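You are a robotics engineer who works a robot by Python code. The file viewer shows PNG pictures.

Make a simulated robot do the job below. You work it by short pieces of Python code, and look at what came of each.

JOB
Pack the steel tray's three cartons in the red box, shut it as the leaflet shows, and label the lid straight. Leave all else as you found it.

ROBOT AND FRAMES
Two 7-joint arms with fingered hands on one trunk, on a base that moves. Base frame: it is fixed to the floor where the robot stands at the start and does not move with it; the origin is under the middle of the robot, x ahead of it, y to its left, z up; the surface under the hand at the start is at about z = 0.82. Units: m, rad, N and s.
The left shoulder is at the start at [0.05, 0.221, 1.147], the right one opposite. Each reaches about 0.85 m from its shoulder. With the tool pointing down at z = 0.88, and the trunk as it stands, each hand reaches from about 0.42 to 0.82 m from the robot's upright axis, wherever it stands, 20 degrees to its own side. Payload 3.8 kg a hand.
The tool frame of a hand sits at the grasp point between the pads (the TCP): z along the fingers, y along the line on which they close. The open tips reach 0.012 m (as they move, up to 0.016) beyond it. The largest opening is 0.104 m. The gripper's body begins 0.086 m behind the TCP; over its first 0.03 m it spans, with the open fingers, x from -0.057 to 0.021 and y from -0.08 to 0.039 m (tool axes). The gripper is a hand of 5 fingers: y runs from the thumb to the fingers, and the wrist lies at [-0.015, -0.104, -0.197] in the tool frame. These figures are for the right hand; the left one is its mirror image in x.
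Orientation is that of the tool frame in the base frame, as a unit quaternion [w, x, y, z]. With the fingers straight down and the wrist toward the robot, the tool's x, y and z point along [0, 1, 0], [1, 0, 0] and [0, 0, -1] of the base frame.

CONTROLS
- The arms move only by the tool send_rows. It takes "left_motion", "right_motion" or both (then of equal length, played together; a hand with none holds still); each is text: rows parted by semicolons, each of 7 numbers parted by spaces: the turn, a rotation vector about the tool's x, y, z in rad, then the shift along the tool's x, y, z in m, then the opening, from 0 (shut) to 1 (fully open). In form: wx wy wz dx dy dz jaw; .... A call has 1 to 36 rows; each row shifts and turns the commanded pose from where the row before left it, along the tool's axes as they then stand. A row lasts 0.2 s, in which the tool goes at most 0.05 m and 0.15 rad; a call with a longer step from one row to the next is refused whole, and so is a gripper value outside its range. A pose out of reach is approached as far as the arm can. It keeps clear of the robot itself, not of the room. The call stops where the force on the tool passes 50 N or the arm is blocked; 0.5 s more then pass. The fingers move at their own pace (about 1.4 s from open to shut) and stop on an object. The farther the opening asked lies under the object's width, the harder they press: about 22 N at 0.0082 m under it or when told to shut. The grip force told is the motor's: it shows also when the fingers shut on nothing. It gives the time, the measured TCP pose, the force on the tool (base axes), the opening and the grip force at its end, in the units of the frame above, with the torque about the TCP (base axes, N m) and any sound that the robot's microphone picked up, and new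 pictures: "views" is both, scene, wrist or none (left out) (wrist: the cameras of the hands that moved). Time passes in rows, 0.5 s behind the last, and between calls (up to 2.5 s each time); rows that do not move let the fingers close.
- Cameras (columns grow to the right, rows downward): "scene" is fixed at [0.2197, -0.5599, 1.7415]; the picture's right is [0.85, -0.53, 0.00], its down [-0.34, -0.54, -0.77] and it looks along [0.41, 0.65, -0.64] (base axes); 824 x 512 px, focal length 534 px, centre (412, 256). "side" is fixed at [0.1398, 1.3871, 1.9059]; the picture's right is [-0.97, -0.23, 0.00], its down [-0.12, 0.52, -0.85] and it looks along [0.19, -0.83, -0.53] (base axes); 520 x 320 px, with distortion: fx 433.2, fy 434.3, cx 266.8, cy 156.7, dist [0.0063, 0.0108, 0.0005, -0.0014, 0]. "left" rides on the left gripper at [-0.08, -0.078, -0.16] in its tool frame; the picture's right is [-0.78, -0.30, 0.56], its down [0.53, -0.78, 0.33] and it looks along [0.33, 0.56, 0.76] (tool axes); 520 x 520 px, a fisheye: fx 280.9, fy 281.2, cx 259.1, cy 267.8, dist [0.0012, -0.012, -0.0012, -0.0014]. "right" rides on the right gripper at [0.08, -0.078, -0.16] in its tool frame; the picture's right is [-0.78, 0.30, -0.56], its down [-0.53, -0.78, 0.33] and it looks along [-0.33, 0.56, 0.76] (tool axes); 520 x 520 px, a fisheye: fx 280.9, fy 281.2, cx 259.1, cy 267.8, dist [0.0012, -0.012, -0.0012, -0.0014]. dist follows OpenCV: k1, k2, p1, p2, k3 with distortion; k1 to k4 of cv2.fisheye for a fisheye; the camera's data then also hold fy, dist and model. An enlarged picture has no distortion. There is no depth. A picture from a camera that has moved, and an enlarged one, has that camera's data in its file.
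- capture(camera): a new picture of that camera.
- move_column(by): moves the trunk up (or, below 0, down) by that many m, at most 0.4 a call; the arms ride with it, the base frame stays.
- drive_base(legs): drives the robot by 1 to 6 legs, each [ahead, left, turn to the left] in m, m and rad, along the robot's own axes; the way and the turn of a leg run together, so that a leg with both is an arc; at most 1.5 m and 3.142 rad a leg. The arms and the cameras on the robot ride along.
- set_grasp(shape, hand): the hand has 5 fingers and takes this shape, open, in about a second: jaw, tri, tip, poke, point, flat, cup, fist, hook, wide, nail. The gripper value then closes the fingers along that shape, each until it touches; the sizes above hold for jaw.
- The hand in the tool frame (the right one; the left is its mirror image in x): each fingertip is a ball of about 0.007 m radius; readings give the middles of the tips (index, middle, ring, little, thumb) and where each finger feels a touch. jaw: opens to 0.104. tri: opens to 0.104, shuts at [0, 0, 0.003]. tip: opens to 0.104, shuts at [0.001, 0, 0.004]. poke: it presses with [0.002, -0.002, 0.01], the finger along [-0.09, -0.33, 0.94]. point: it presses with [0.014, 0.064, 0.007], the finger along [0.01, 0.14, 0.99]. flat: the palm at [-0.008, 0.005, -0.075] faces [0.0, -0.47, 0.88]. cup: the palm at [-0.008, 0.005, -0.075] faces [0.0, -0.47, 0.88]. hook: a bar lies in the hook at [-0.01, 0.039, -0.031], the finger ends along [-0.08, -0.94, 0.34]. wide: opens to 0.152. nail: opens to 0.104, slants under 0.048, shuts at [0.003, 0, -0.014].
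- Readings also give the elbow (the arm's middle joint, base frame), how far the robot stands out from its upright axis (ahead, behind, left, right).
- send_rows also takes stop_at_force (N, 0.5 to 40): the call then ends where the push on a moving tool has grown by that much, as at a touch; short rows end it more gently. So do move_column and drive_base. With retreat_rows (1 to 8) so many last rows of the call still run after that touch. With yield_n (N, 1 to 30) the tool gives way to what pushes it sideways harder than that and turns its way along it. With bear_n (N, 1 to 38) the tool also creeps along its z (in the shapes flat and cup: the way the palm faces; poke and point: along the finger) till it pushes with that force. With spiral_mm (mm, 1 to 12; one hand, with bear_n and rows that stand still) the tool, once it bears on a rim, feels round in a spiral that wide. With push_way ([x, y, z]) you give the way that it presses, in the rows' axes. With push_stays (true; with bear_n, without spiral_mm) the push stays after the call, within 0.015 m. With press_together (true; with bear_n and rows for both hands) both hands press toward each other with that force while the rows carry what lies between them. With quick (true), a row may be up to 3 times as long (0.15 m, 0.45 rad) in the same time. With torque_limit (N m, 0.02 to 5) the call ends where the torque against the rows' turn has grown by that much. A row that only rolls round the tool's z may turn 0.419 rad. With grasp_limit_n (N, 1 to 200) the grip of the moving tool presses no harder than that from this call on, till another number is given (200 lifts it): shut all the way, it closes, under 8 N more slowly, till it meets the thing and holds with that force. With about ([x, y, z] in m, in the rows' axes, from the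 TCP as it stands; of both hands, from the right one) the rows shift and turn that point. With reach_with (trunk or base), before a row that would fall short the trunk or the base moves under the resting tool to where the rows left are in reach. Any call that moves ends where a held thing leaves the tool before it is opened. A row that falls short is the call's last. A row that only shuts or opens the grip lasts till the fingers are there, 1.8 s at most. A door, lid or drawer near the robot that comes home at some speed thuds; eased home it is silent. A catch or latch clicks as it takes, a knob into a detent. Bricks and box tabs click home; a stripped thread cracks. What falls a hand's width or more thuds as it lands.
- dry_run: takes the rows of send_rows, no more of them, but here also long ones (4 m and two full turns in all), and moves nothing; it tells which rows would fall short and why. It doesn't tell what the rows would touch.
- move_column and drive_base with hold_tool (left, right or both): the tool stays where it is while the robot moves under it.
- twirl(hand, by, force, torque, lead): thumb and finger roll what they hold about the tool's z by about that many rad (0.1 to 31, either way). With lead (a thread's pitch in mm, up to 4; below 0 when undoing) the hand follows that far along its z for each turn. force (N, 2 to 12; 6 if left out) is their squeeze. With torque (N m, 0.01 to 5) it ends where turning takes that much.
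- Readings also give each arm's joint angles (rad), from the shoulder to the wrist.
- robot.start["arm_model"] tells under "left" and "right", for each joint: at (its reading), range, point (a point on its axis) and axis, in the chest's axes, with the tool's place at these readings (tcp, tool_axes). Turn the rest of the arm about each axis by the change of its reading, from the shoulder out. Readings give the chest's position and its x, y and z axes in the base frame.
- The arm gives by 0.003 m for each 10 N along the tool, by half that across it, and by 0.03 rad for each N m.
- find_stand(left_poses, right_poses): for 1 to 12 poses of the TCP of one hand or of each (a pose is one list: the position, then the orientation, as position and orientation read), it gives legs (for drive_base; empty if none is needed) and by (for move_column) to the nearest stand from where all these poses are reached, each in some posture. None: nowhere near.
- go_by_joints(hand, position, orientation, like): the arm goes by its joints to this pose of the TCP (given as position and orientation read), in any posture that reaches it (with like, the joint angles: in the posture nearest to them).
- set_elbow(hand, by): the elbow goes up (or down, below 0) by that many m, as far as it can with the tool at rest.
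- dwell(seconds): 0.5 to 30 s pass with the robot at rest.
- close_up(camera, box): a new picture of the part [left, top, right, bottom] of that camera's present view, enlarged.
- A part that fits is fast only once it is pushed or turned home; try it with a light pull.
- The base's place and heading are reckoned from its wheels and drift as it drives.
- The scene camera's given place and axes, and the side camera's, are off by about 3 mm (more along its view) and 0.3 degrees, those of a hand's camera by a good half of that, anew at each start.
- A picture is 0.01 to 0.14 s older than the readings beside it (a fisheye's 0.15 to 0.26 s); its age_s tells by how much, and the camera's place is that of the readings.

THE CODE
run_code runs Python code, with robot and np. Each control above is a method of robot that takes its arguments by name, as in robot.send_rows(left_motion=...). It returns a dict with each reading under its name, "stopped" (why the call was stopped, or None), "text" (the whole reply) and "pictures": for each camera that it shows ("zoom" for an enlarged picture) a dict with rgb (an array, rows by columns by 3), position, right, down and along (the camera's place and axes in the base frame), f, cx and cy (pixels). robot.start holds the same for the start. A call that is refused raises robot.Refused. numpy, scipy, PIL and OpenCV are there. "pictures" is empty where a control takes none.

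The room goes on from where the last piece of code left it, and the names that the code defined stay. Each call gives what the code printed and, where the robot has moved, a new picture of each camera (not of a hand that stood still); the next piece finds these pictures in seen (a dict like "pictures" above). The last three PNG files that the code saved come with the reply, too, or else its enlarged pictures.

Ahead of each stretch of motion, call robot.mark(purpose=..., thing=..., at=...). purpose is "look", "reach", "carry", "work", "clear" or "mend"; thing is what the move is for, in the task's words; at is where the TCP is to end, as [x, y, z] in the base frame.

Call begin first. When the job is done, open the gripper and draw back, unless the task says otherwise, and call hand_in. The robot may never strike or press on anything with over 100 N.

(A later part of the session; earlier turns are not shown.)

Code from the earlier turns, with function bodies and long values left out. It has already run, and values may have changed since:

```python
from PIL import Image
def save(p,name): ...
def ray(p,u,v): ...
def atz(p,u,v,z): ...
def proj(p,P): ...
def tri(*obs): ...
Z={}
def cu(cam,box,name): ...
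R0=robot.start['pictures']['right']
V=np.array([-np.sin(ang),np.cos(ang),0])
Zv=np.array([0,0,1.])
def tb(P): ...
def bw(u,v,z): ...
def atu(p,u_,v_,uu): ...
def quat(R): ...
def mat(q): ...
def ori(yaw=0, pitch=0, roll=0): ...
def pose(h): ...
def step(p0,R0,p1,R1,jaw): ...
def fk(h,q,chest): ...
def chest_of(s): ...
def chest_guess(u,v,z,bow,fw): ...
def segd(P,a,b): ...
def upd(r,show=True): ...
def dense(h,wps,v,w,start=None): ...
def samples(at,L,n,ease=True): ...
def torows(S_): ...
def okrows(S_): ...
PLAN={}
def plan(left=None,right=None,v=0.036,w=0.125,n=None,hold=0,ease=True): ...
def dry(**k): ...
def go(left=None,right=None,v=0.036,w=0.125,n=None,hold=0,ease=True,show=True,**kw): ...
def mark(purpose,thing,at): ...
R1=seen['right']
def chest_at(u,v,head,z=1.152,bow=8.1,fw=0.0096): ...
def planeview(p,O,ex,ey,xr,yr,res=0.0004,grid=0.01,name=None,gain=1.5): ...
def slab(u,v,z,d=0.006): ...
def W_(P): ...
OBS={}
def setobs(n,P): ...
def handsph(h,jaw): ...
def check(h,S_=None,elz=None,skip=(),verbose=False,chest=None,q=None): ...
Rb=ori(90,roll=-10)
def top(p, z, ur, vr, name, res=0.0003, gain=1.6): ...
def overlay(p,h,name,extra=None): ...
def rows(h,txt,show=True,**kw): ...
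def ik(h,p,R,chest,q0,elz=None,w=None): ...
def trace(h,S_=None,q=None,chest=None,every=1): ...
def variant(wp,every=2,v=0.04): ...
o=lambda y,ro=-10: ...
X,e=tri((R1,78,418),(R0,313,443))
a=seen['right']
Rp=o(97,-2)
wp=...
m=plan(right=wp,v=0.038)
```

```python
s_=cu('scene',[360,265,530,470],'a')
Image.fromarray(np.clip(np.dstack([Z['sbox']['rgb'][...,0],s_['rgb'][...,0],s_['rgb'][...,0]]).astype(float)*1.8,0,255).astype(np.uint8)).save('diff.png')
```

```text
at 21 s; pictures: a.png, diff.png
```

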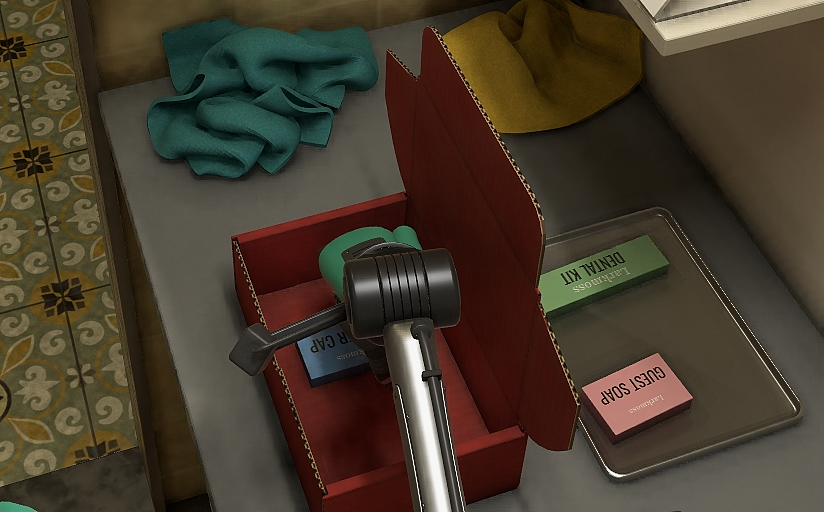

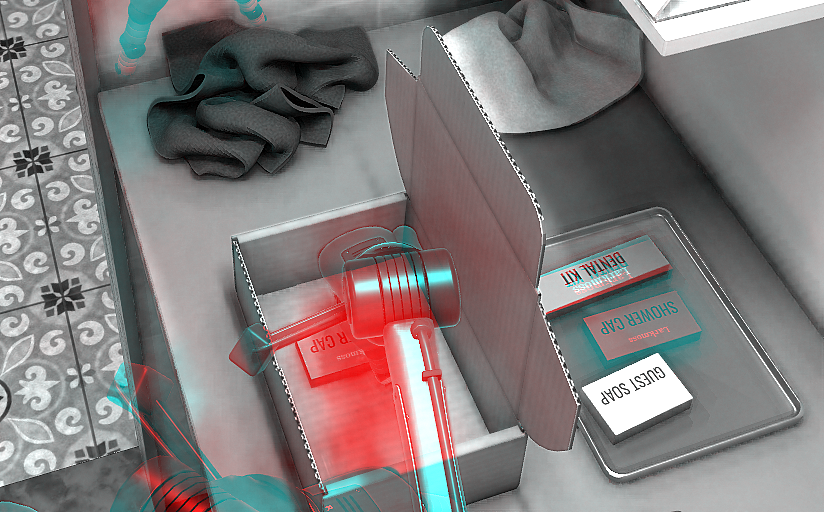

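```python
mark('reach','pink carton (guest soap)',bw(0.190,-0.0828,0.8365))
r=go(right=wp,v=0.038)
a=cu('right',[160,220,360,420],'a')
top(a,0.836,(0.13,0.26),(-0.13,0.0),'top',res=0.00025);
```

```text
t 25.7 stopped: None
  left box [-0.0506  0.282   1.0889] F [-0.6, -0.7, 0.1] gap 0.1038 grip 0.1 elbow [-0.338  0.337  1.026] q [1.044, 0.679, -0.257, 2.046, 0.803, -2.009, 0.536]
  right box [ 0.1881 -0.0804  0.8365] F [0.3, 0.2, 0.8] gap 0.0619 grip 0.0 elbow [-0.06  -0.369  1.002] q [1.037, 0.564, -0.707, 1.183, 1.415, -1.358, -1.056]
at 26 s; pictures: scene, right, side, a.png, top.png
```

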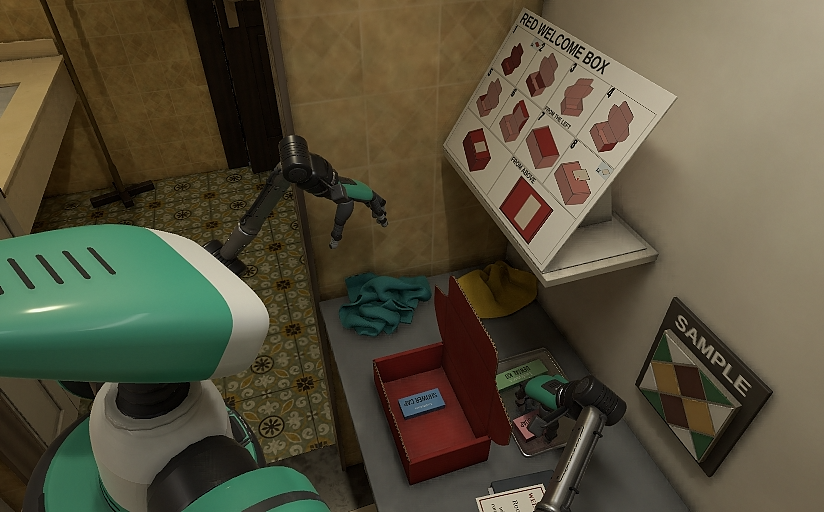

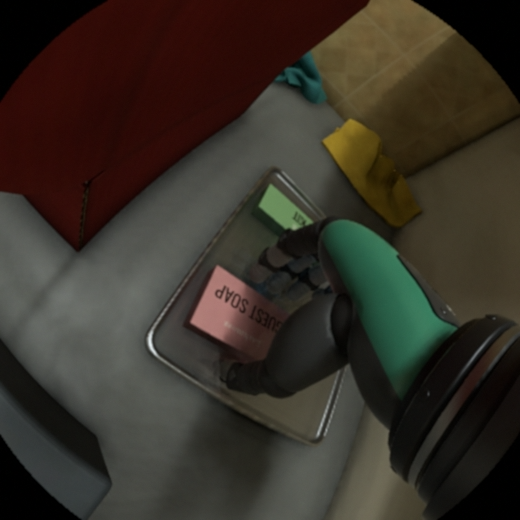

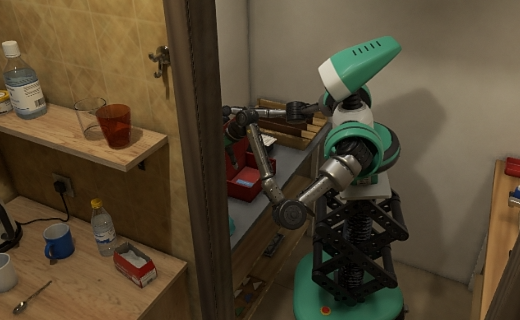

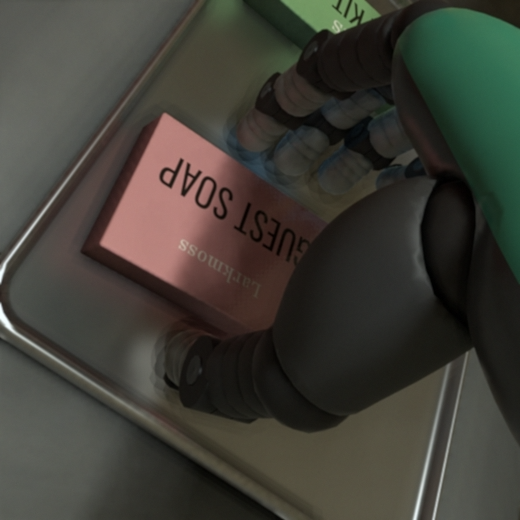

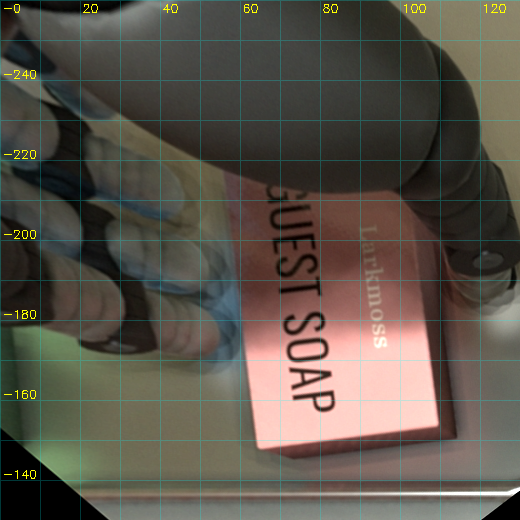

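```python
r=rows('right','0 0 0 0 -0.002 0 0.25')
print(r['right_fingertips'])
z=cu('scene',[365,335,505,490],'a'); top(z,0.836,(-0.09,0.09),(-0.13,0.13),'top',res=0.0004)
Rq=o(90,-4)
wp=[(bw(0.19,-0.088,0.865),Rp),(bw(0.192,-0.16,0.91),o(96,0)),(bw(0.145,-0.245,0.955),o(93,2)),(bw(0.022,-0.245,0.968),o(90,6)),(bw(-0.018,-0.15,0.952),o(90,0)),(bw(-0.008,-0.05,0.918),o(90,-3)),(bw(0.0,-0.036,0.87),Rq),(bw(0.001,-0.036,0.839),Rq)]
m=plan(right=wp,v=0.036); print(len(PLAN['right'])); q=check('right')
```

```text
t 26.3 stopped: None
  left box [-0.0507  0.282   1.0889] F [0.1, -0.2, 0.2] gap 0.1038 grip 0.1 elbow [-0.338  0.337  1.026] q [1.042, 0.679, -0.257, 2.046, 0.803, -2.009, 0.536]
  right box [ 0.19   -0.0833  0.837 ] F [0.0, 1.4, 1.8] gap 0.0408 grip 2.7 elbow [-0.061 -0.369  1.003] q [1.033, 0.569, -0.702, 1.185, 1.419, -1.36, -1.061]
  right_touch [[0.0074, 0.024, 0.0082], [-0.0112, 0.02, 0.0049], [-0.027, 0.0203, 0.0007], None, [-0.0008, -0.0239, 0.0027]]
[[0.0065, 0.0267, 0.0051], [-0.0113, 0.0263, 0.005], [-0.0275, 0.0265, 0.0004], [-0.0417, 0.0279, -0.0119], [0.0, -0.0306, 0.0029]]
20
right {'lid': (np.float64(0.015), 'cam', 0), 'walls': (np.float64(0.023), 'thumb', 19), 'stand': (np.float64(0.034), 'finger', 5), 'rack': (np.float64(0.034), 'elbow', 19)} ikerr 0.0 elbow end [-0.114 -0.442  0.971] min z 0.971 q [ 0.72  0.77 -0.79  2.05  1.1  -1.19 -0.32]
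at 26 s; pictures: scene, right, side, a.png, top.png
```

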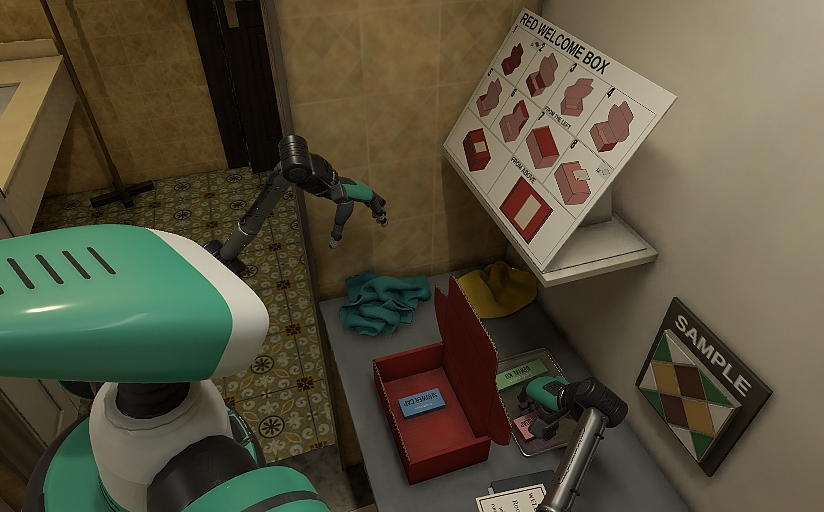

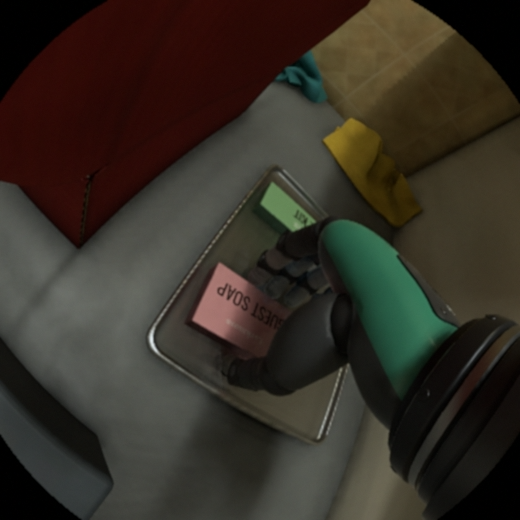

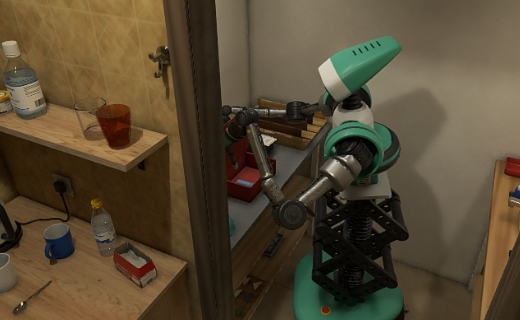

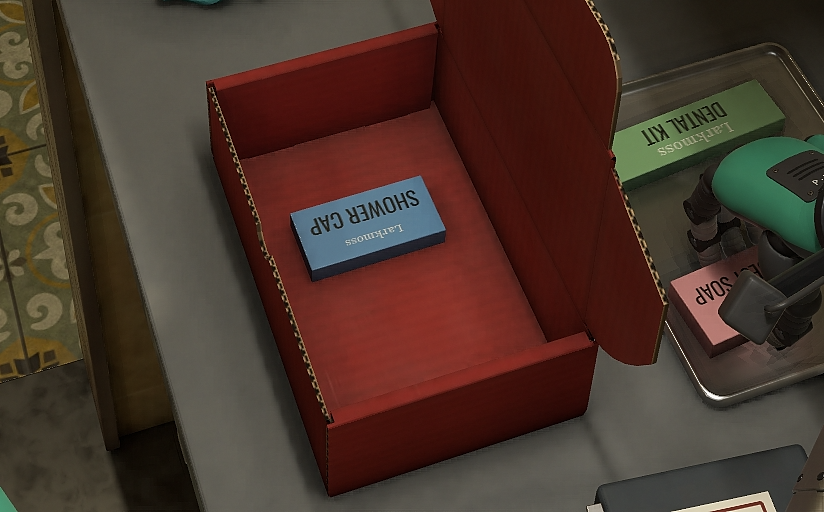

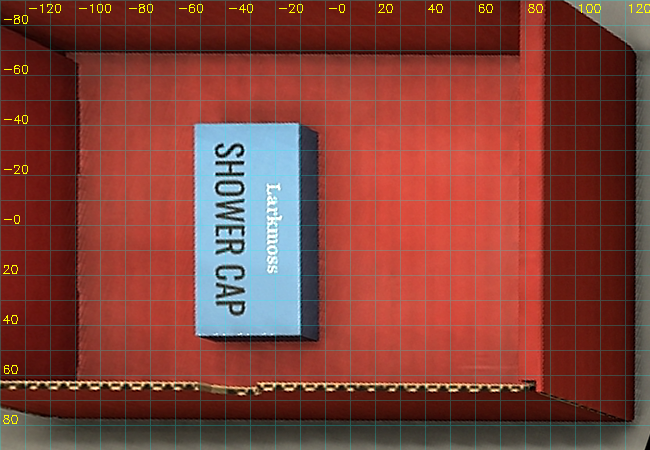

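```python
mark('carry','pink carton (guest soap)',bw(0.001,-0.036,0.839))
r=go(right=wp,v=0.036)
```

```text
t 30.5 stopped: None
  left box [-0.0506  0.2819  1.0889] F [-0.8, -0.4, -0.2] gap 0.1038 grip 0.1 elbow [-0.337  0.335  1.023] q [1.037, 0.672, -0.253, 2.046, 0.796, -2.011, 0.531]
  right box [ 0.0023 -0.0357  0.838 ] F [0.2, 0.5, -0.9] gap 0.037 grip 9.9 elbow [-0.113 -0.439  0.972] q [0.719, 0.777, -0.794, 2.049, 1.103, -1.178, -0.323]
  right_touch [[0.0067, 0.0217, 0.004], [-0.0112, 0.0201, 0.0044], [-0.0273, 0.02, -0.0002], None, [0.0008, -0.0245, 0.0035]]
at 31 s; pictures: scene, right, side
```

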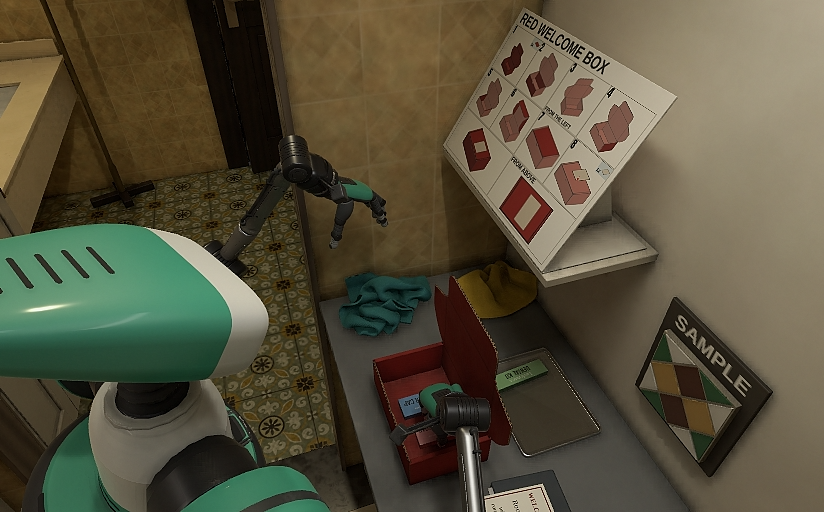

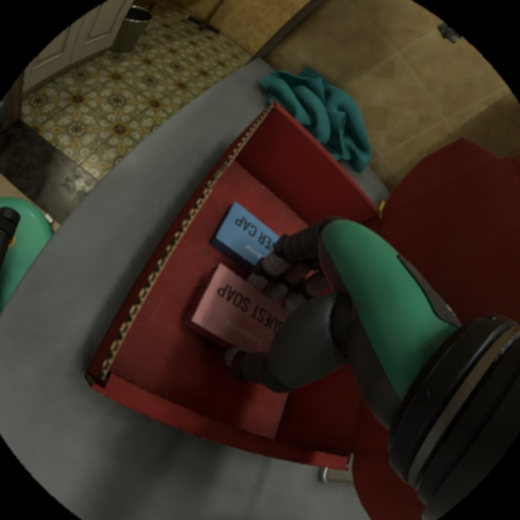

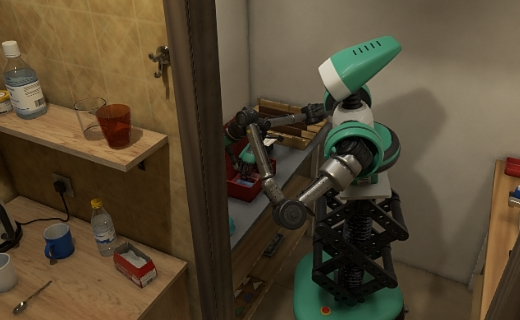

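```python
z=cu('scene',[480,340,610,465],'a'); top(z,0.836,(0.13,0.29),(-0.05,0.08),'top',res=0.00025)
for pit,ro,ut in ((0,0,0.21),(8,0,0.21),(8,-6,0.215),(8,5,0.21),(12,0,0.21)):
    Rg=ori(95,pitch=pit,roll=ro)
    wp=[(bw(0.0,-0.04,0.885),Rq,0.5),(bw(-0.008,-0.07,0.925),o(90,-3)),(bw(-0.018,-0.15,0.952),o(90,0)),(bw(0.022,-0.247,0.968),o(90,6)),(bw(0.145,-0.247,0.955),o(93,2)),(bw(0.205,-0.12,0.91),o(95,0)),(bw(ut,0.018,0.868),Rg),(bw(ut,0.028,0.836),Rg)]
    plan(right=wp,v=0.038); print(pit,ro); q=check('right',PLAN['right'],skip=('walls','rack','stand'))
    check('right',PLAN['right'][-1:],q=q); check('right',PLAN['right'][-1:],q=q,elz=1.08)
```

```text
0 0
right {'lid': (np.float64(0.002), 'forearm', 21)} ikerr 0.0 elbow end [-0.043 -0.252  1.043] min z 0.973 q [ 1.27  0.2  -0.78  0.67  1.33 -1.28 -1.1 ]
right {'lid': (np.float64(0.002), 'forearm', 0)} ikerr 0.0 elbow end [-0.043 -0.252  1.043] min z 1.043 q [ 1.27  0.2  -0.78  0.67  1.33 -1.28 -1.1 ]
right {'lid': (np.float64(0.025), 'forearm', 0)} ikerr 0.0 elbow end [-0.029 -0.268  1.08 ] min z 1.08 q [ 1.45  0.29 -1.37  0.67  1.9  -1.1  -1.11]
8 0
right {'lid': (np.float64(-0.002), 'forearm', 21)} ikerr 0.0 elbow end [-0.047 -0.269  1.027] min z 0.973 q [ 1.2   0.24 -0.7   0.72  1.42 -1.25 -1.17]
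right {'lid': (np.float64(-0.002), 'forearm', 0)} ikerr 0.0 elbow end [-0.047 -0.269  1.027] min z 1.027 q [ 1.2   0.24 -0.7   0.72  1.42 -1.25 -1.17]
right {'lid': (np.float64(0.028), 'forearm', 0)} ikerr 0.0 elbow end [-0.026 -0.29   1.08 ] min z 1.08 q [ 1.46  0.37 -1.49  0.72  2.16 -1.01 -1.23]
8 -6
right {'lid': (np.float64(-0.0), 'forearm', 21)} ikerr 0.0 elbow end [-0.051 -0.286  1.013] min z 0.973 q [ 1.14  0.29 -0.71  0.87  1.38 -1.18 -1.16]
right {'lid': (np.float64(-0.0), 'forearm', 0)} ikerr 0.0 elbow end [-0.051 -0.286  1.013] min z 1.013 q [ 1.14  0.29 -0.71  0.87  1.38 -1.18 -1.16]
right {'lid': (np.float64(0.027), 'cam', 0)} ikerr 0.0 elbow end [-0.025 -0.311  1.08 ] min z 1.08 q [ 1.45  0.44 -1.5   0.87  2.1  -0.89 -1.22]
8 5
right {'lid': (np.float64(0.005), 'forearm', 21)} ikerr 0.0 elbow end [-0.042 -0.243  1.051] min z 0.973 q [ 1.3   0.16 -0.69  0.49  1.45 -1.3  -1.24]
right {'lid': (np.float64(0.005), 'forearm', 0)} ikerr 0.0 elbow end [-0.042 -0.243  1.051] min z 1.051 q [ 1.3   0.16 -0.69  0.49  1.45 -1.3  -1.24]
right {'lid': (np.float64(0.022), 'forearm', 0)} ikerr 0.0 elbow end [-0.031 -0.255  1.08 ] min z 1.08 q [ 1.46  0.25 -1.45  0.49  2.2  -1.14 -1.28]
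12 0
right {'lid': (np.float64(0.002), 'forearm', 21)} ikerr 0.0 elbow end [-0.049 -0.275  1.02 ] min z 0.973 q [ 1.17  0.25 -0.66  0.74  1.47 -1.23 -1.22]
right {'lid': (np.float64(0.002), 'forearm', 0)} ikerr 0.0 elbow end [-0.049 -0.275  1.02 ] min z 1.02 q [ 1.17  0.25 -0.66  0.74  1.47 -1.23 -1.22]
right {'lid': (np.float64(0.031), 'forearm', 0)} ikerr 0.0 elbow end [-0.026 -0.298  1.08 ] min z 1.08 q [ 1.46  0.4  -1.54  0.74  2.31 -0.97 -1.31]
at 31 s; pictures: a.png, top.png
```

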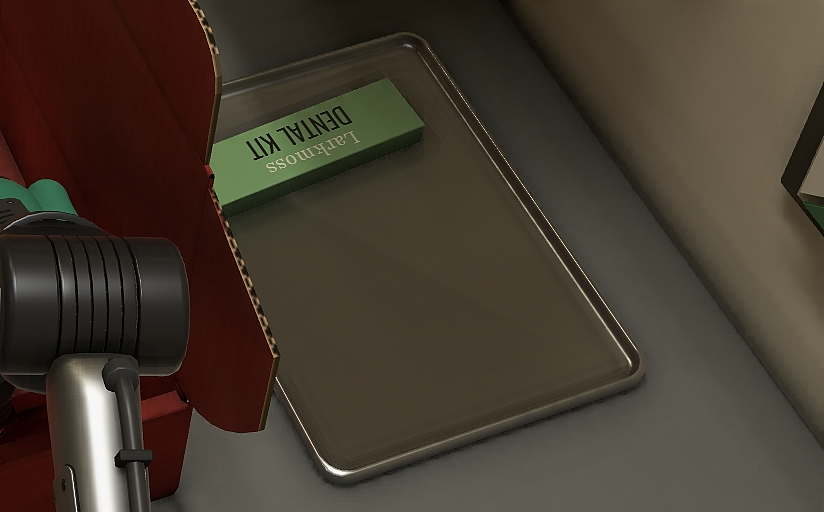

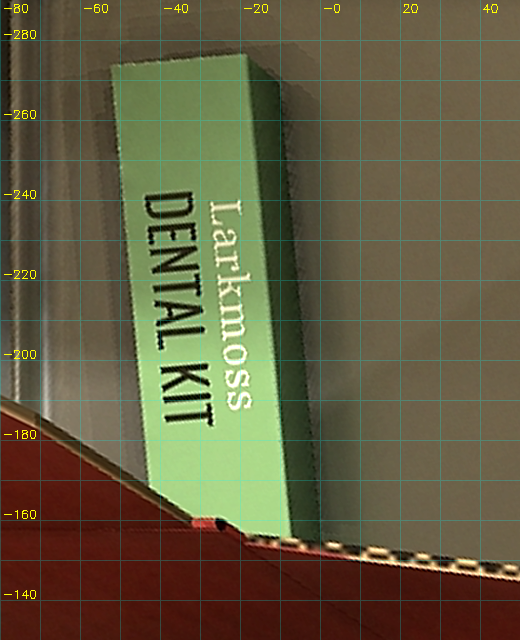

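```python
Rg=ori(95,roll=-3)
wp=[(bw(0.0,-0.04,0.885),Rq,0.5),(bw(-0.008,-0.07,0.925),o(90,-3)),(bw(-0.018,-0.15,0.952),o(90,0)),(bw(0.022,-0.247,0.968),o(90,6)),(bw(0.145,-0.247,0.955),o(93,2)),(bw(0.205,-0.13,0.915),o(95,0)),(bw(0.21,-0.03,0.88),Rg)]
plan(right=wp,v=0.038); q=check('right'); e0=PLAN['right'][-1]
q=check('right',[e0],q=q,elz=1.085)
at,L=dense('right',[(bw(0.21,0.022,0.862),Rg),(bw(0.21,0.03,0.836),Rg)],0.02,0.12,start=e0); S1=samples(at,L,6); q=check('right',S1,q=q)
for nm,wpb in dict(A=[(bw(0.21,0.02,0.865),Rg),(bw(0.205,-0.13,0.915),o(95,0)),(bw(0.15,-0.24,0.95),o(93,2)),(bw(0.02,-0.24,0.96),o(88,8)),(bw(-0.022,-0.14,0.95),o(60,4)),(bw(-0.015,-0.04,0.935),o(20,0)),(bw(0.005,0.0,0.9),o(0,0)),(bw(0.008,0.0,0.852),o(0,0))]).items():
    at,L=dense('right',wpb,0.036,0.125,start=S1[-1]); S2=samples(at,L,int(L+2)); trace('right',S2,q=q,every=2); check('right',S2,q=q)
```

```text
right {'lid': (np.float64(0.016), 'finger', 0), 'walls': (np.float64(0.014), 'thumb', 3), 'rack': (np.float64(0.036), 'elbow', 0)} ikerr 0.0 elbow end [-0.042 -0.322  1.03 ] min z 0.973 q [ 1.19  0.42 -0.73  1.04  1.35 -1.37 -0.99]
right {'lid': (np.float64(0.032), 'cam', 0)} ikerr 0.0 elbow end [-0.026 -0.348  1.085] min z 1.085 q [ 1.43  0.56 -1.28  1.04  1.79 -1.14 -0.99]
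right {'lid': (np.float64(0.021), 'forearm', 6)} ikerr 0.0 elbow end [-0.029 -0.281  1.071] min z 1.071 q [ 1.41  0.33 -1.3   0.78  1.78 -1.07 -1.06]
0 [0.21  0.03  0.836] [ 1.41  0.33 -1.3   0.78  1.78 -1.07 -1.06] [-0.03 -0.28  1.07] 0.0 0.0
2 [0.21  0.007 0.876] [ 1.45  0.44 -1.29  0.92  1.78 -1.13 -0.99] [-0.02 -0.31  1.09] 0.0 0.0
4 [ 0.208 -0.061  0.898] [ 1.45  0.64 -1.26  1.09  1.83 -1.2  -0.99] [-0.03 -0.37  1.09] 0.0 0.0
6 [ 0.205 -0.135  0.917] [ 1.44  0.83 -1.22  1.2   1.89 -1.28 -1.03] [-0.04 -0.42  1.1 ] 0.0 0.0
8 [ 0.18  -0.212  0.939] [ 1.41  1.07 -1.18  1.38  1.97 -1.34 -1.04] [-0.08 -0.48  1.11] 0.0 0.0
10 [ 0.135 -0.24   0.952] [ 1.38  1.25 -1.16  1.6   2.02 -1.32 -0.97] [-0.11 -0.52  1.12] 0.0 0.0
12 [ 0.054 -0.24   0.959] [ 1.34  1.47 -1.16  1.94  2.08 -1.22 -0.8 ] [-0.16 -0.56  1.14] 0.0 0.0
14 [ 0.007 -0.232  0.959] [ 1.32  1.62 -1.17  2.17  2.04 -1.08 -0.59] [-0.19 -0.58  1.15] 0.0 0.0
16 [-0.017 -0.173  0.954] [ 1.31  1.55 -1.17  2.38  1.66 -0.94 -0.01] [-0.18 -0.57  1.15] 0.0 0.0
18 [-0.022 -0.123  0.948] [ 1.32  1.36 -1.19  2.46  1.24 -1.05  0.58] [-0.13 -0.54  1.12] 0.0 0.0
20 [-0.02  -0.087  0.944] [ 1.34  1.12 -1.23  2.45  0.97 -1.3   1.  ] [-0.09 -0.5   1.1 ] 0.0 0.0
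22 [-0.017 -0.054  0.939] [ 1.37  0.88 -1.29  2.38  0.81 -1.57  1.31] [-0.05 -0.44  1.09] 0.0 0.0
24 [-0.008 -0.02   0.926] [ 1.37  0.65 -1.34  2.23  0.71 -1.77  1.55] [-0.03 -0.37  1.07] 0.0 0.0
26 [ 0.006 -0.     0.894] [ 1.34  0.51 -1.4   2.07  0.63 -1.85  1.72] [-0.03 -0.34  1.05] 0.0 0.0
28 [ 0.008 -0.     0.852] [ 1.28  0.52 -1.46  2.03  0.55 -1.78  1.74] [-0.04 -0.34  1.04] 0.0 0.0
right {'lid': (np.float64(0.011), 'finger', 28), 'walls': (np.float64(0.029), 'thumb', 27), 'stand': (np.float64(0.039), 'finger', 8)} ikerr 0.0 elbow end [-0.039 -0.339  1.04 ] min z 1.04 q [ 1.28  0.52 -1.46  2.03  0.55 -1.78  1.74]
at 31 s; pictures: none, as the robot has not moved
```

```python
mark('clear','pink carton (guest soap)',bw(-0.008,-0.07,0.925))
r=rows('right','0 0 0 0 0 0 0.5',show=False)
mark('reach','green carton (dental kit)',bw(0.21,0.03,0.836))
wp=[(bw(0.0,-0.038,0.885),Rq,0.5),(bw(-0.008,-0.065,0.93),o(90,-3)),(bw(-0.018,-0.15,0.952),o(90,0)),(bw(0.022,-0.247,0.968),o(90,6)),(bw(0.145,-0.247,0.955),o(93,2)),(bw(0.205,-0.13,0.915),o(95,0)),(bw(0.21,-0.03,0.88),Rg)]
r=go(right=wp,v=0.038)
r=upd(robot.set_elbow(hand='right',by=0.06))
a=cu('right',[130,150,330,350],'a'); top(a,0.836,(0.13,0.29),(-0.05,0.08),'top',res=0.00025);
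```

```text
t 36.2 stopped: None
  left box [-0.0506  0.2821  1.0889] F [-0.2, -0.1, 0.1] gap 0.1038 grip 0.0 elbow [-0.337  0.335  1.023] q [1.04, 0.674, -0.253, 2.046, 0.798, -2.012, 0.532]
  right box [ 0.2069 -0.0314  0.882 ] F [-0.2, -0.1, 0.0] gap 0.0519 grip 0.1 elbow [-0.045 -0.321  1.025] q [1.176, 0.422, -0.712, 1.063, 1.328, -1.384, -0.97]
t 37.3 stopped: None
  left box [-0.0506  0.2819  1.0892] F [0.5, 0.2, 0.6] gap 0.1038 grip 0.1 elbow [-0.337  0.335  1.023] q [1.037, 0.674, -0.253, 2.046, 0.796, -2.011, 0.532]
  right box [ 0.2079 -0.0297  0.8833] F [-0.2, 0.3, 0.3] gap 0.0519 grip 0.0 elbow [-0.028 -0.349  1.086] q [1.433, 0.572, -1.271, 1.063, 1.777, -1.14, -0.969]
at 37 s; pictures: scene, right, side, a.png, top.png
```

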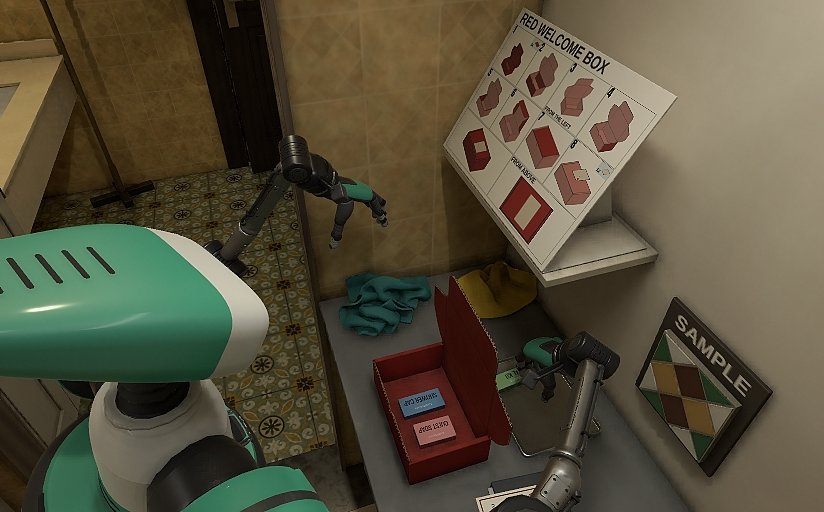

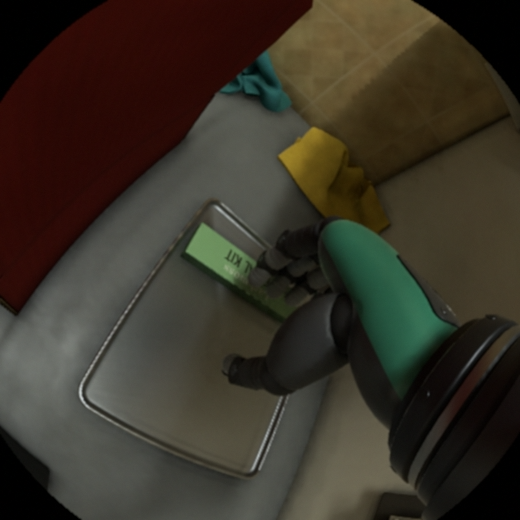

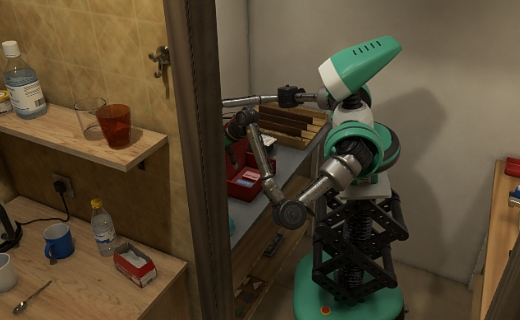

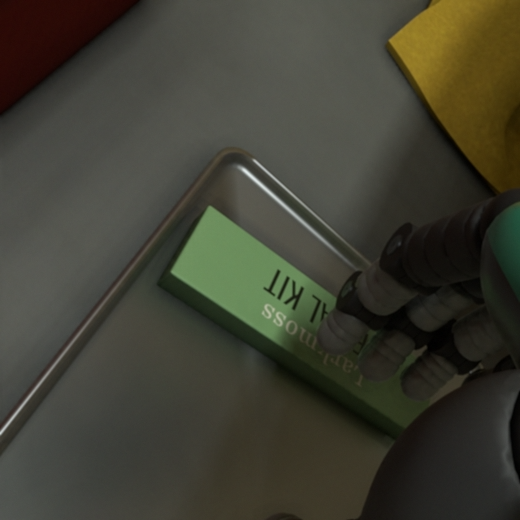

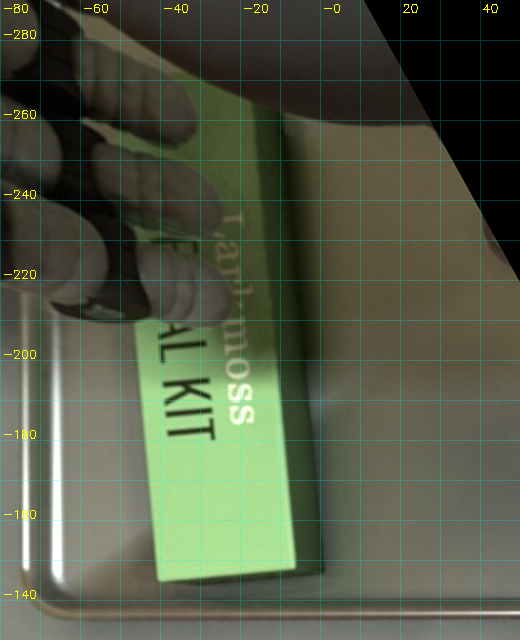

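```python
r=go(right=[(bw(0.21,0.02,0.864),Rg,0.46),(bw(0.21,0.0285,0.8365),Rg)],v=0.02)
a=cu('right',[160,220,360,420],'a')
```

```text
t 39.1 stopped: None
  left box [-0.051   0.2819  1.0891] F [-0.1, 0.3, 0.3] gap 0.1038 grip 0.1 elbow [-0.337  0.335  1.023] q [1.04, 0.674, -0.253, 2.046, 0.798, -2.012, 0.532]
  right box [0.2099 0.0285 0.8359] F [0.2, -0.5, 4.9] gap 0.0478 grip 0.1 elbow [-0.029 -0.286  1.07 ] q [1.415, 0.342, -1.311, 0.785, 1.794, -1.065, -1.066]
  right_touch [[0.0101, 0.0319, 0.0116], None, None, None, [0.0027, -0.0365, 0.0122]]
at 39 s; pictures: scene, right, side, a.png
```

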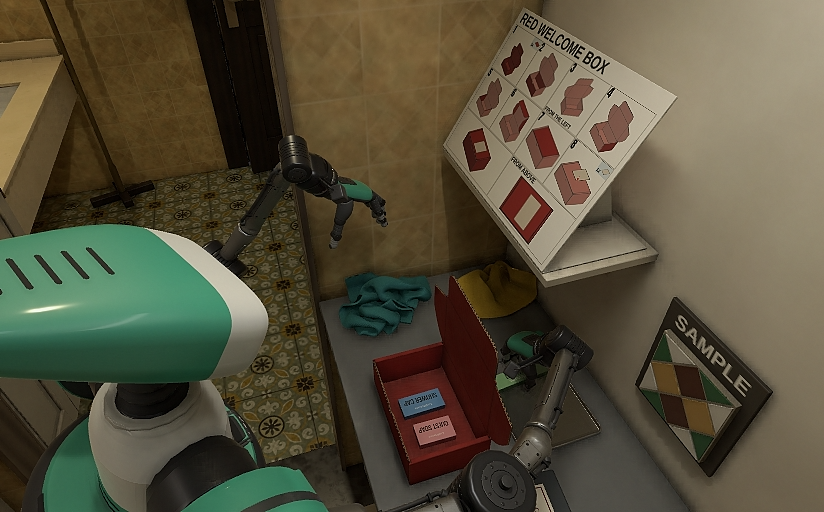

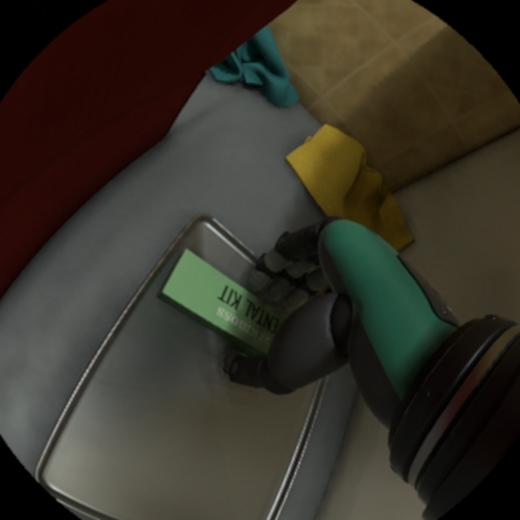

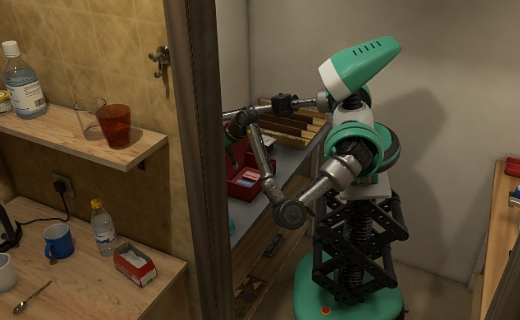

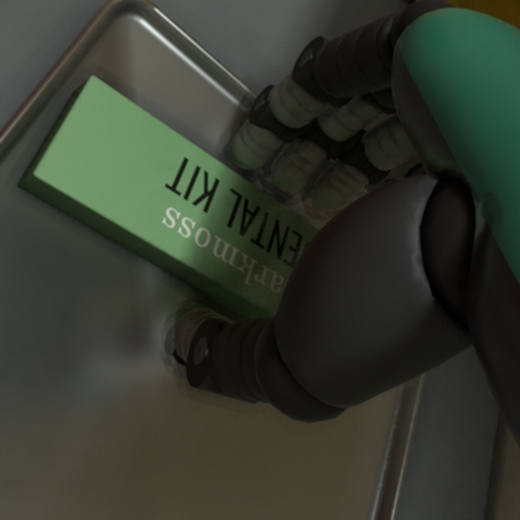

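```python
r=rows('right','0 0 0 0 0 -0.0016 0.4; 0 0 0 0 0 0 0.15')
print(r['right_fingertips'])
Re=o(0,-3)
wp=[(bw(0.21,0.022,0.865),Rg),(bw(0.205,-0.13,0.915),o(95,0)),(bw(0.155,-0.24,0.95),o(93,2)),(bw(0.02,-0.245,0.96),o(88,8)),(bw(-0.024,-0.14,0.95),o(60,4)),(bw(-0.017,-0.04,0.935),o(18,0)),(bw(0.002,-0.003,0.9),Re),(bw(0.005,-0.003,0.852),Re)]
m=plan(right=wp,v=0.036); print(len(PLAN['right'])); q=check('right'); print(robot.dry_run(**m)['text'][:60])
# carton clearance
p0,R0_=pose('right'); cp=np.array([(x,y,z) for x in np.linspace(-0.064,0.064,9) for y in (-0.017,0.017) for z in (0.001,0.015)])
print({n:round(min(T.query(p+cp@R.T)[0].min() for p,R,j in PLAN['right']),3) for n,T in OBS.items() if n in('lid','walls','stand')})
```

```text
t 40.0 stopped: None
  left box [-0.0509  0.282   1.089 ] F [0.1, -0.8, 0.8] gap 0.1038 grip 0.0 elbow [-0.337  0.335  1.023] q [1.04, 0.674, -0.253, 2.046, 0.798, -2.012, 0.532]
  right box [0.2096 0.0284 0.8358] F [-0.2, 0.9, 1.2] gap 0.0342 grip 10.5 elbow [-0.029 -0.286  1.07 ] q [1.414, 0.344, -1.309, 0.789, 1.794, -1.066, -1.066]
  right_touch [[0.0064, 0.0207, 0.0055], [-0.0107, 0.0195, 0.0035], [-0.0265, 0.0174, -0.0001], None, [0.0008, -0.0145, 0.0025]]
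[[0.006, 0.0243, 0.0034], [-0.0106, 0.0251, 0.0031], [-0.0271, 0.0246, 0.0003], [-0.0427, 0.0231, -0.0115], [0.0015, -0.0215, 0.0018]]
29
right {'lid': (np.float64(0.015), 'finger', 15), 'walls': (np.float64(0.031), 'thumb', 28)} ikerr 0.0 elbow end [-0.037 -0.331  1.044] min z 1.044 q [ 1.31  0.5  -1.49  2.01  0.58 -1.82  1.73]
every row is in reach
right fingertips at the last pose, as 
{'lid': np.float64(0.03), 'walls': np.float64(0.024), 'stand': np.float64(0.019)}
at 40 s; pictures: scene, right, side
```

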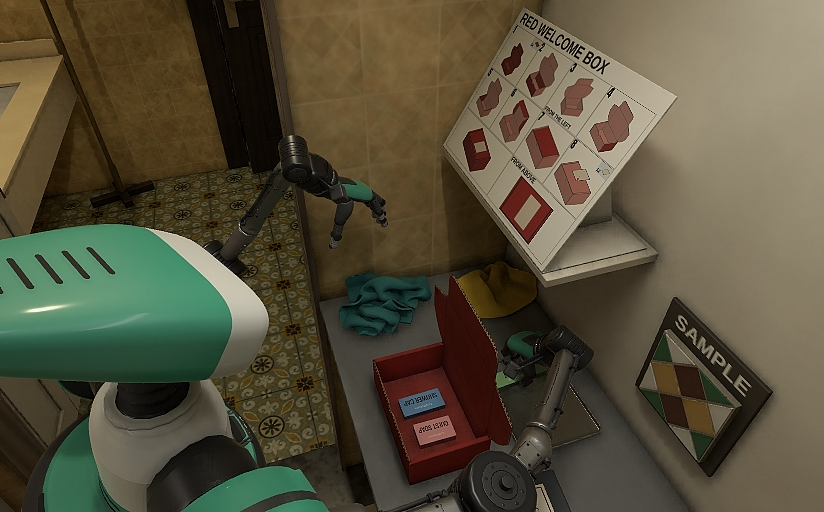

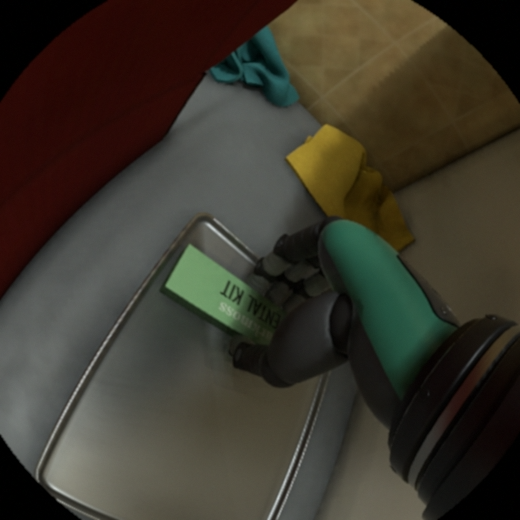

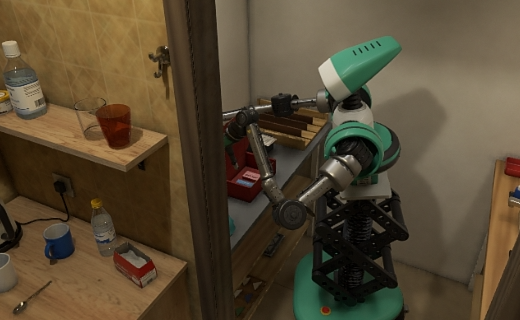

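```python
mark('carry','green carton (dental kit)',bw(0.005,-0.003,0.851))
wp[-1]=(bw(0.005,-0.003,0.851),Re)
r=go(right=wp,v=0.036)
```

```text
t 46.1 stopped: None
  left box [-0.0507  0.2821  1.0889] F [-0.6, 0.4, -0.3] gap 0.1038 grip 0.1 elbow [-0.337  0.335  1.023] q [1.037, 0.674, -0.253, 2.046, 0.796, -2.011, 0.532]
  right box [ 0.0053 -0.0034  0.8517] F [-0.3, -0.4, -0.6] gap 0.0325 grip 9.5 elbow [-0.036 -0.331  1.044] q [1.306, 0.489, -1.482, 2.004, 0.585, -1.824, 1.731]
  right_touch [[0.0061, 0.0196, 0.0039], [-0.0103, 0.0187, 0.0039], [-0.0267, 0.0176, 0.0001], None, [-0.0002, -0.0148, 0.002]]
at 46 s; pictures: scene, right, side
```

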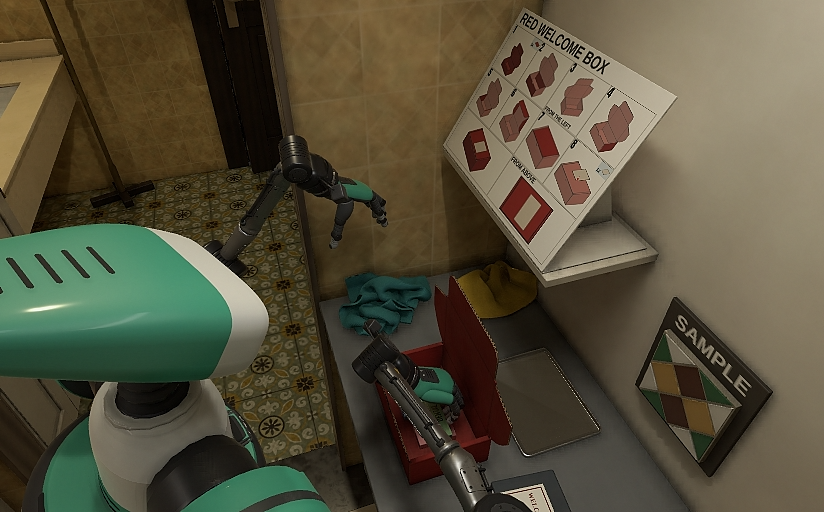

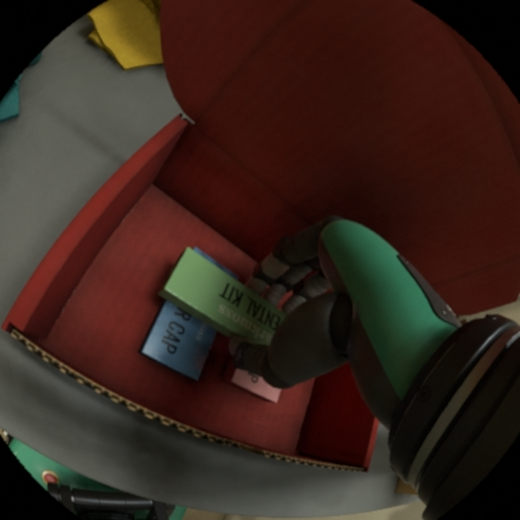

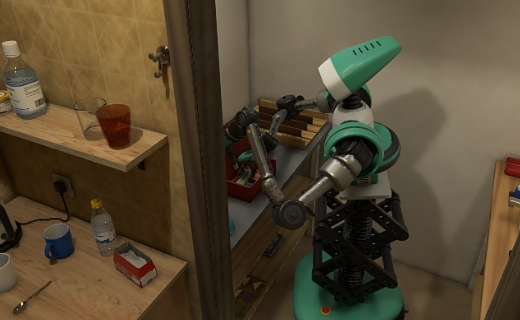

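```python
a=seen['right']
planeview(a,bw(0.071,0,0),-V,-Zv,(-0.19,0.19),(-1.06,-0.82),res=0.0005,name='lidv',gain=2.5)
planeview(Z['sbox'],bw(0.0735,0,0),-V,-Zv,(-0.19,0.19),(-1.12,-0.82),res=0.0005,name='lidv2',gain=2.5)
sd=seen['side']
for z in (0.75,0.85,0.95): print(z,[tb(atz(sd,*p,z))[:2] for p in [(497,165),(487,240),(476,315)]])
print([tb(atz(sd,*p,0))[:2] for p in [(470,282),(430,268)]])
cu('side',[380,120,520,320],'a');
```

```text
0.75 [array([-0.9676, -0.7613]), array([-0.9536, -0.1689]), array([-0.9412,  0.2181])]
0.85 [array([-0.9483, -0.5813]), array([-0.9355, -0.0401]), array([-0.9242,  0.3134])]
0.95 [array([-0.9291, -0.4012]), array([-0.9175,  0.0887]), array([-0.9072,  0.4087])]
[array([-1.0219, -0.7204]), array([-0.8028, -0.7291])]
at 46 s; pictures: lidv.png, lidv2.png, a.png
```

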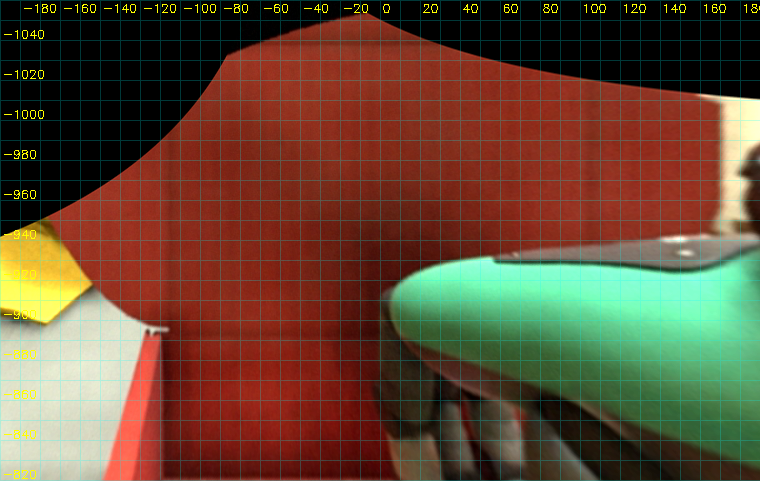

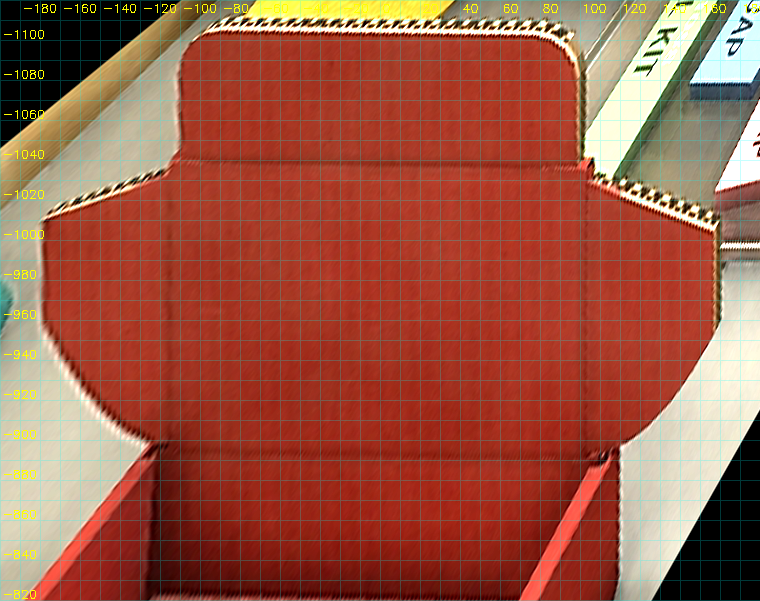

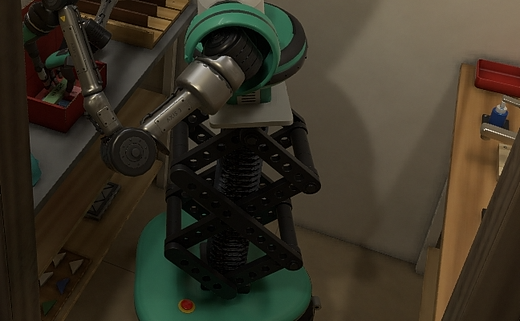

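```python
mark('clear','green carton (dental kit)',bw(-0.012,-0.01,0.955))
r=rows('right','0 0 0 0 0 0.001 0.32; 0 0 0 0 0 0 0.46',show=False)
r=go(right=[(bw(0.002,-0.004,0.895),Re,0.46),(bw(-0.012,-0.01,0.955),o(0,0),0.6)],v=0.03)
mark('reach','front flap of the red box',bw(-0.12,-0.08,0.955))
r=upd(robot.drive_base(legs=[[-0.107,0.106,-0.356]]))
print(r['robot x, y, heading'],tb(list(r['robot x, y, heading'][:2])+[0]),np.degrees(r['robot x, y, heading'][2])+13.2)
```

```text
t 48.9 stopped: None
  left box [-0.0505  0.2817  1.0888] F [0.2, -0.3, -1.1] gap 0.1038 grip 0.1 elbow [-0.338  0.339  1.025] q [1.038, 0.674, -0.253, 2.046, 0.798, -2.011, 0.532]
  right box [-0.0131 -0.0099  0.9547] F [0.0, 0.8, -0.3] gap 0.061 grip 0.0 elbow [-0.018 -0.337  1.123] q [1.607, 0.538, -1.466, 2.161, 0.895, -1.883, 1.838]
t 50.8 stopped: None
  left box [-0.0578  0.2044  1.0877] F [0.5, -0.3, 0.1] gap 0.1038 grip 0.0 elbow [-0.309  0.356  1.024] q [1.04, 0.674, -0.253, 2.046, 0.798, -2.012, 0.532]
  right box [-0.1247 -0.0797  0.9564] F [-0.6, 0.1, 0.0] gap 0.0614 grip 0.0 elbow [-0.246 -0.385  1.124] q [1.607, 0.536, -1.464, 2.159, 0.899, -1.885, 1.836]
[0.0111, 0.0235, -0.235] [-0.5587 -0.0371  0.    ] -0.2645081855743463
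at 51 s; pictures: scene, right, left, side
```

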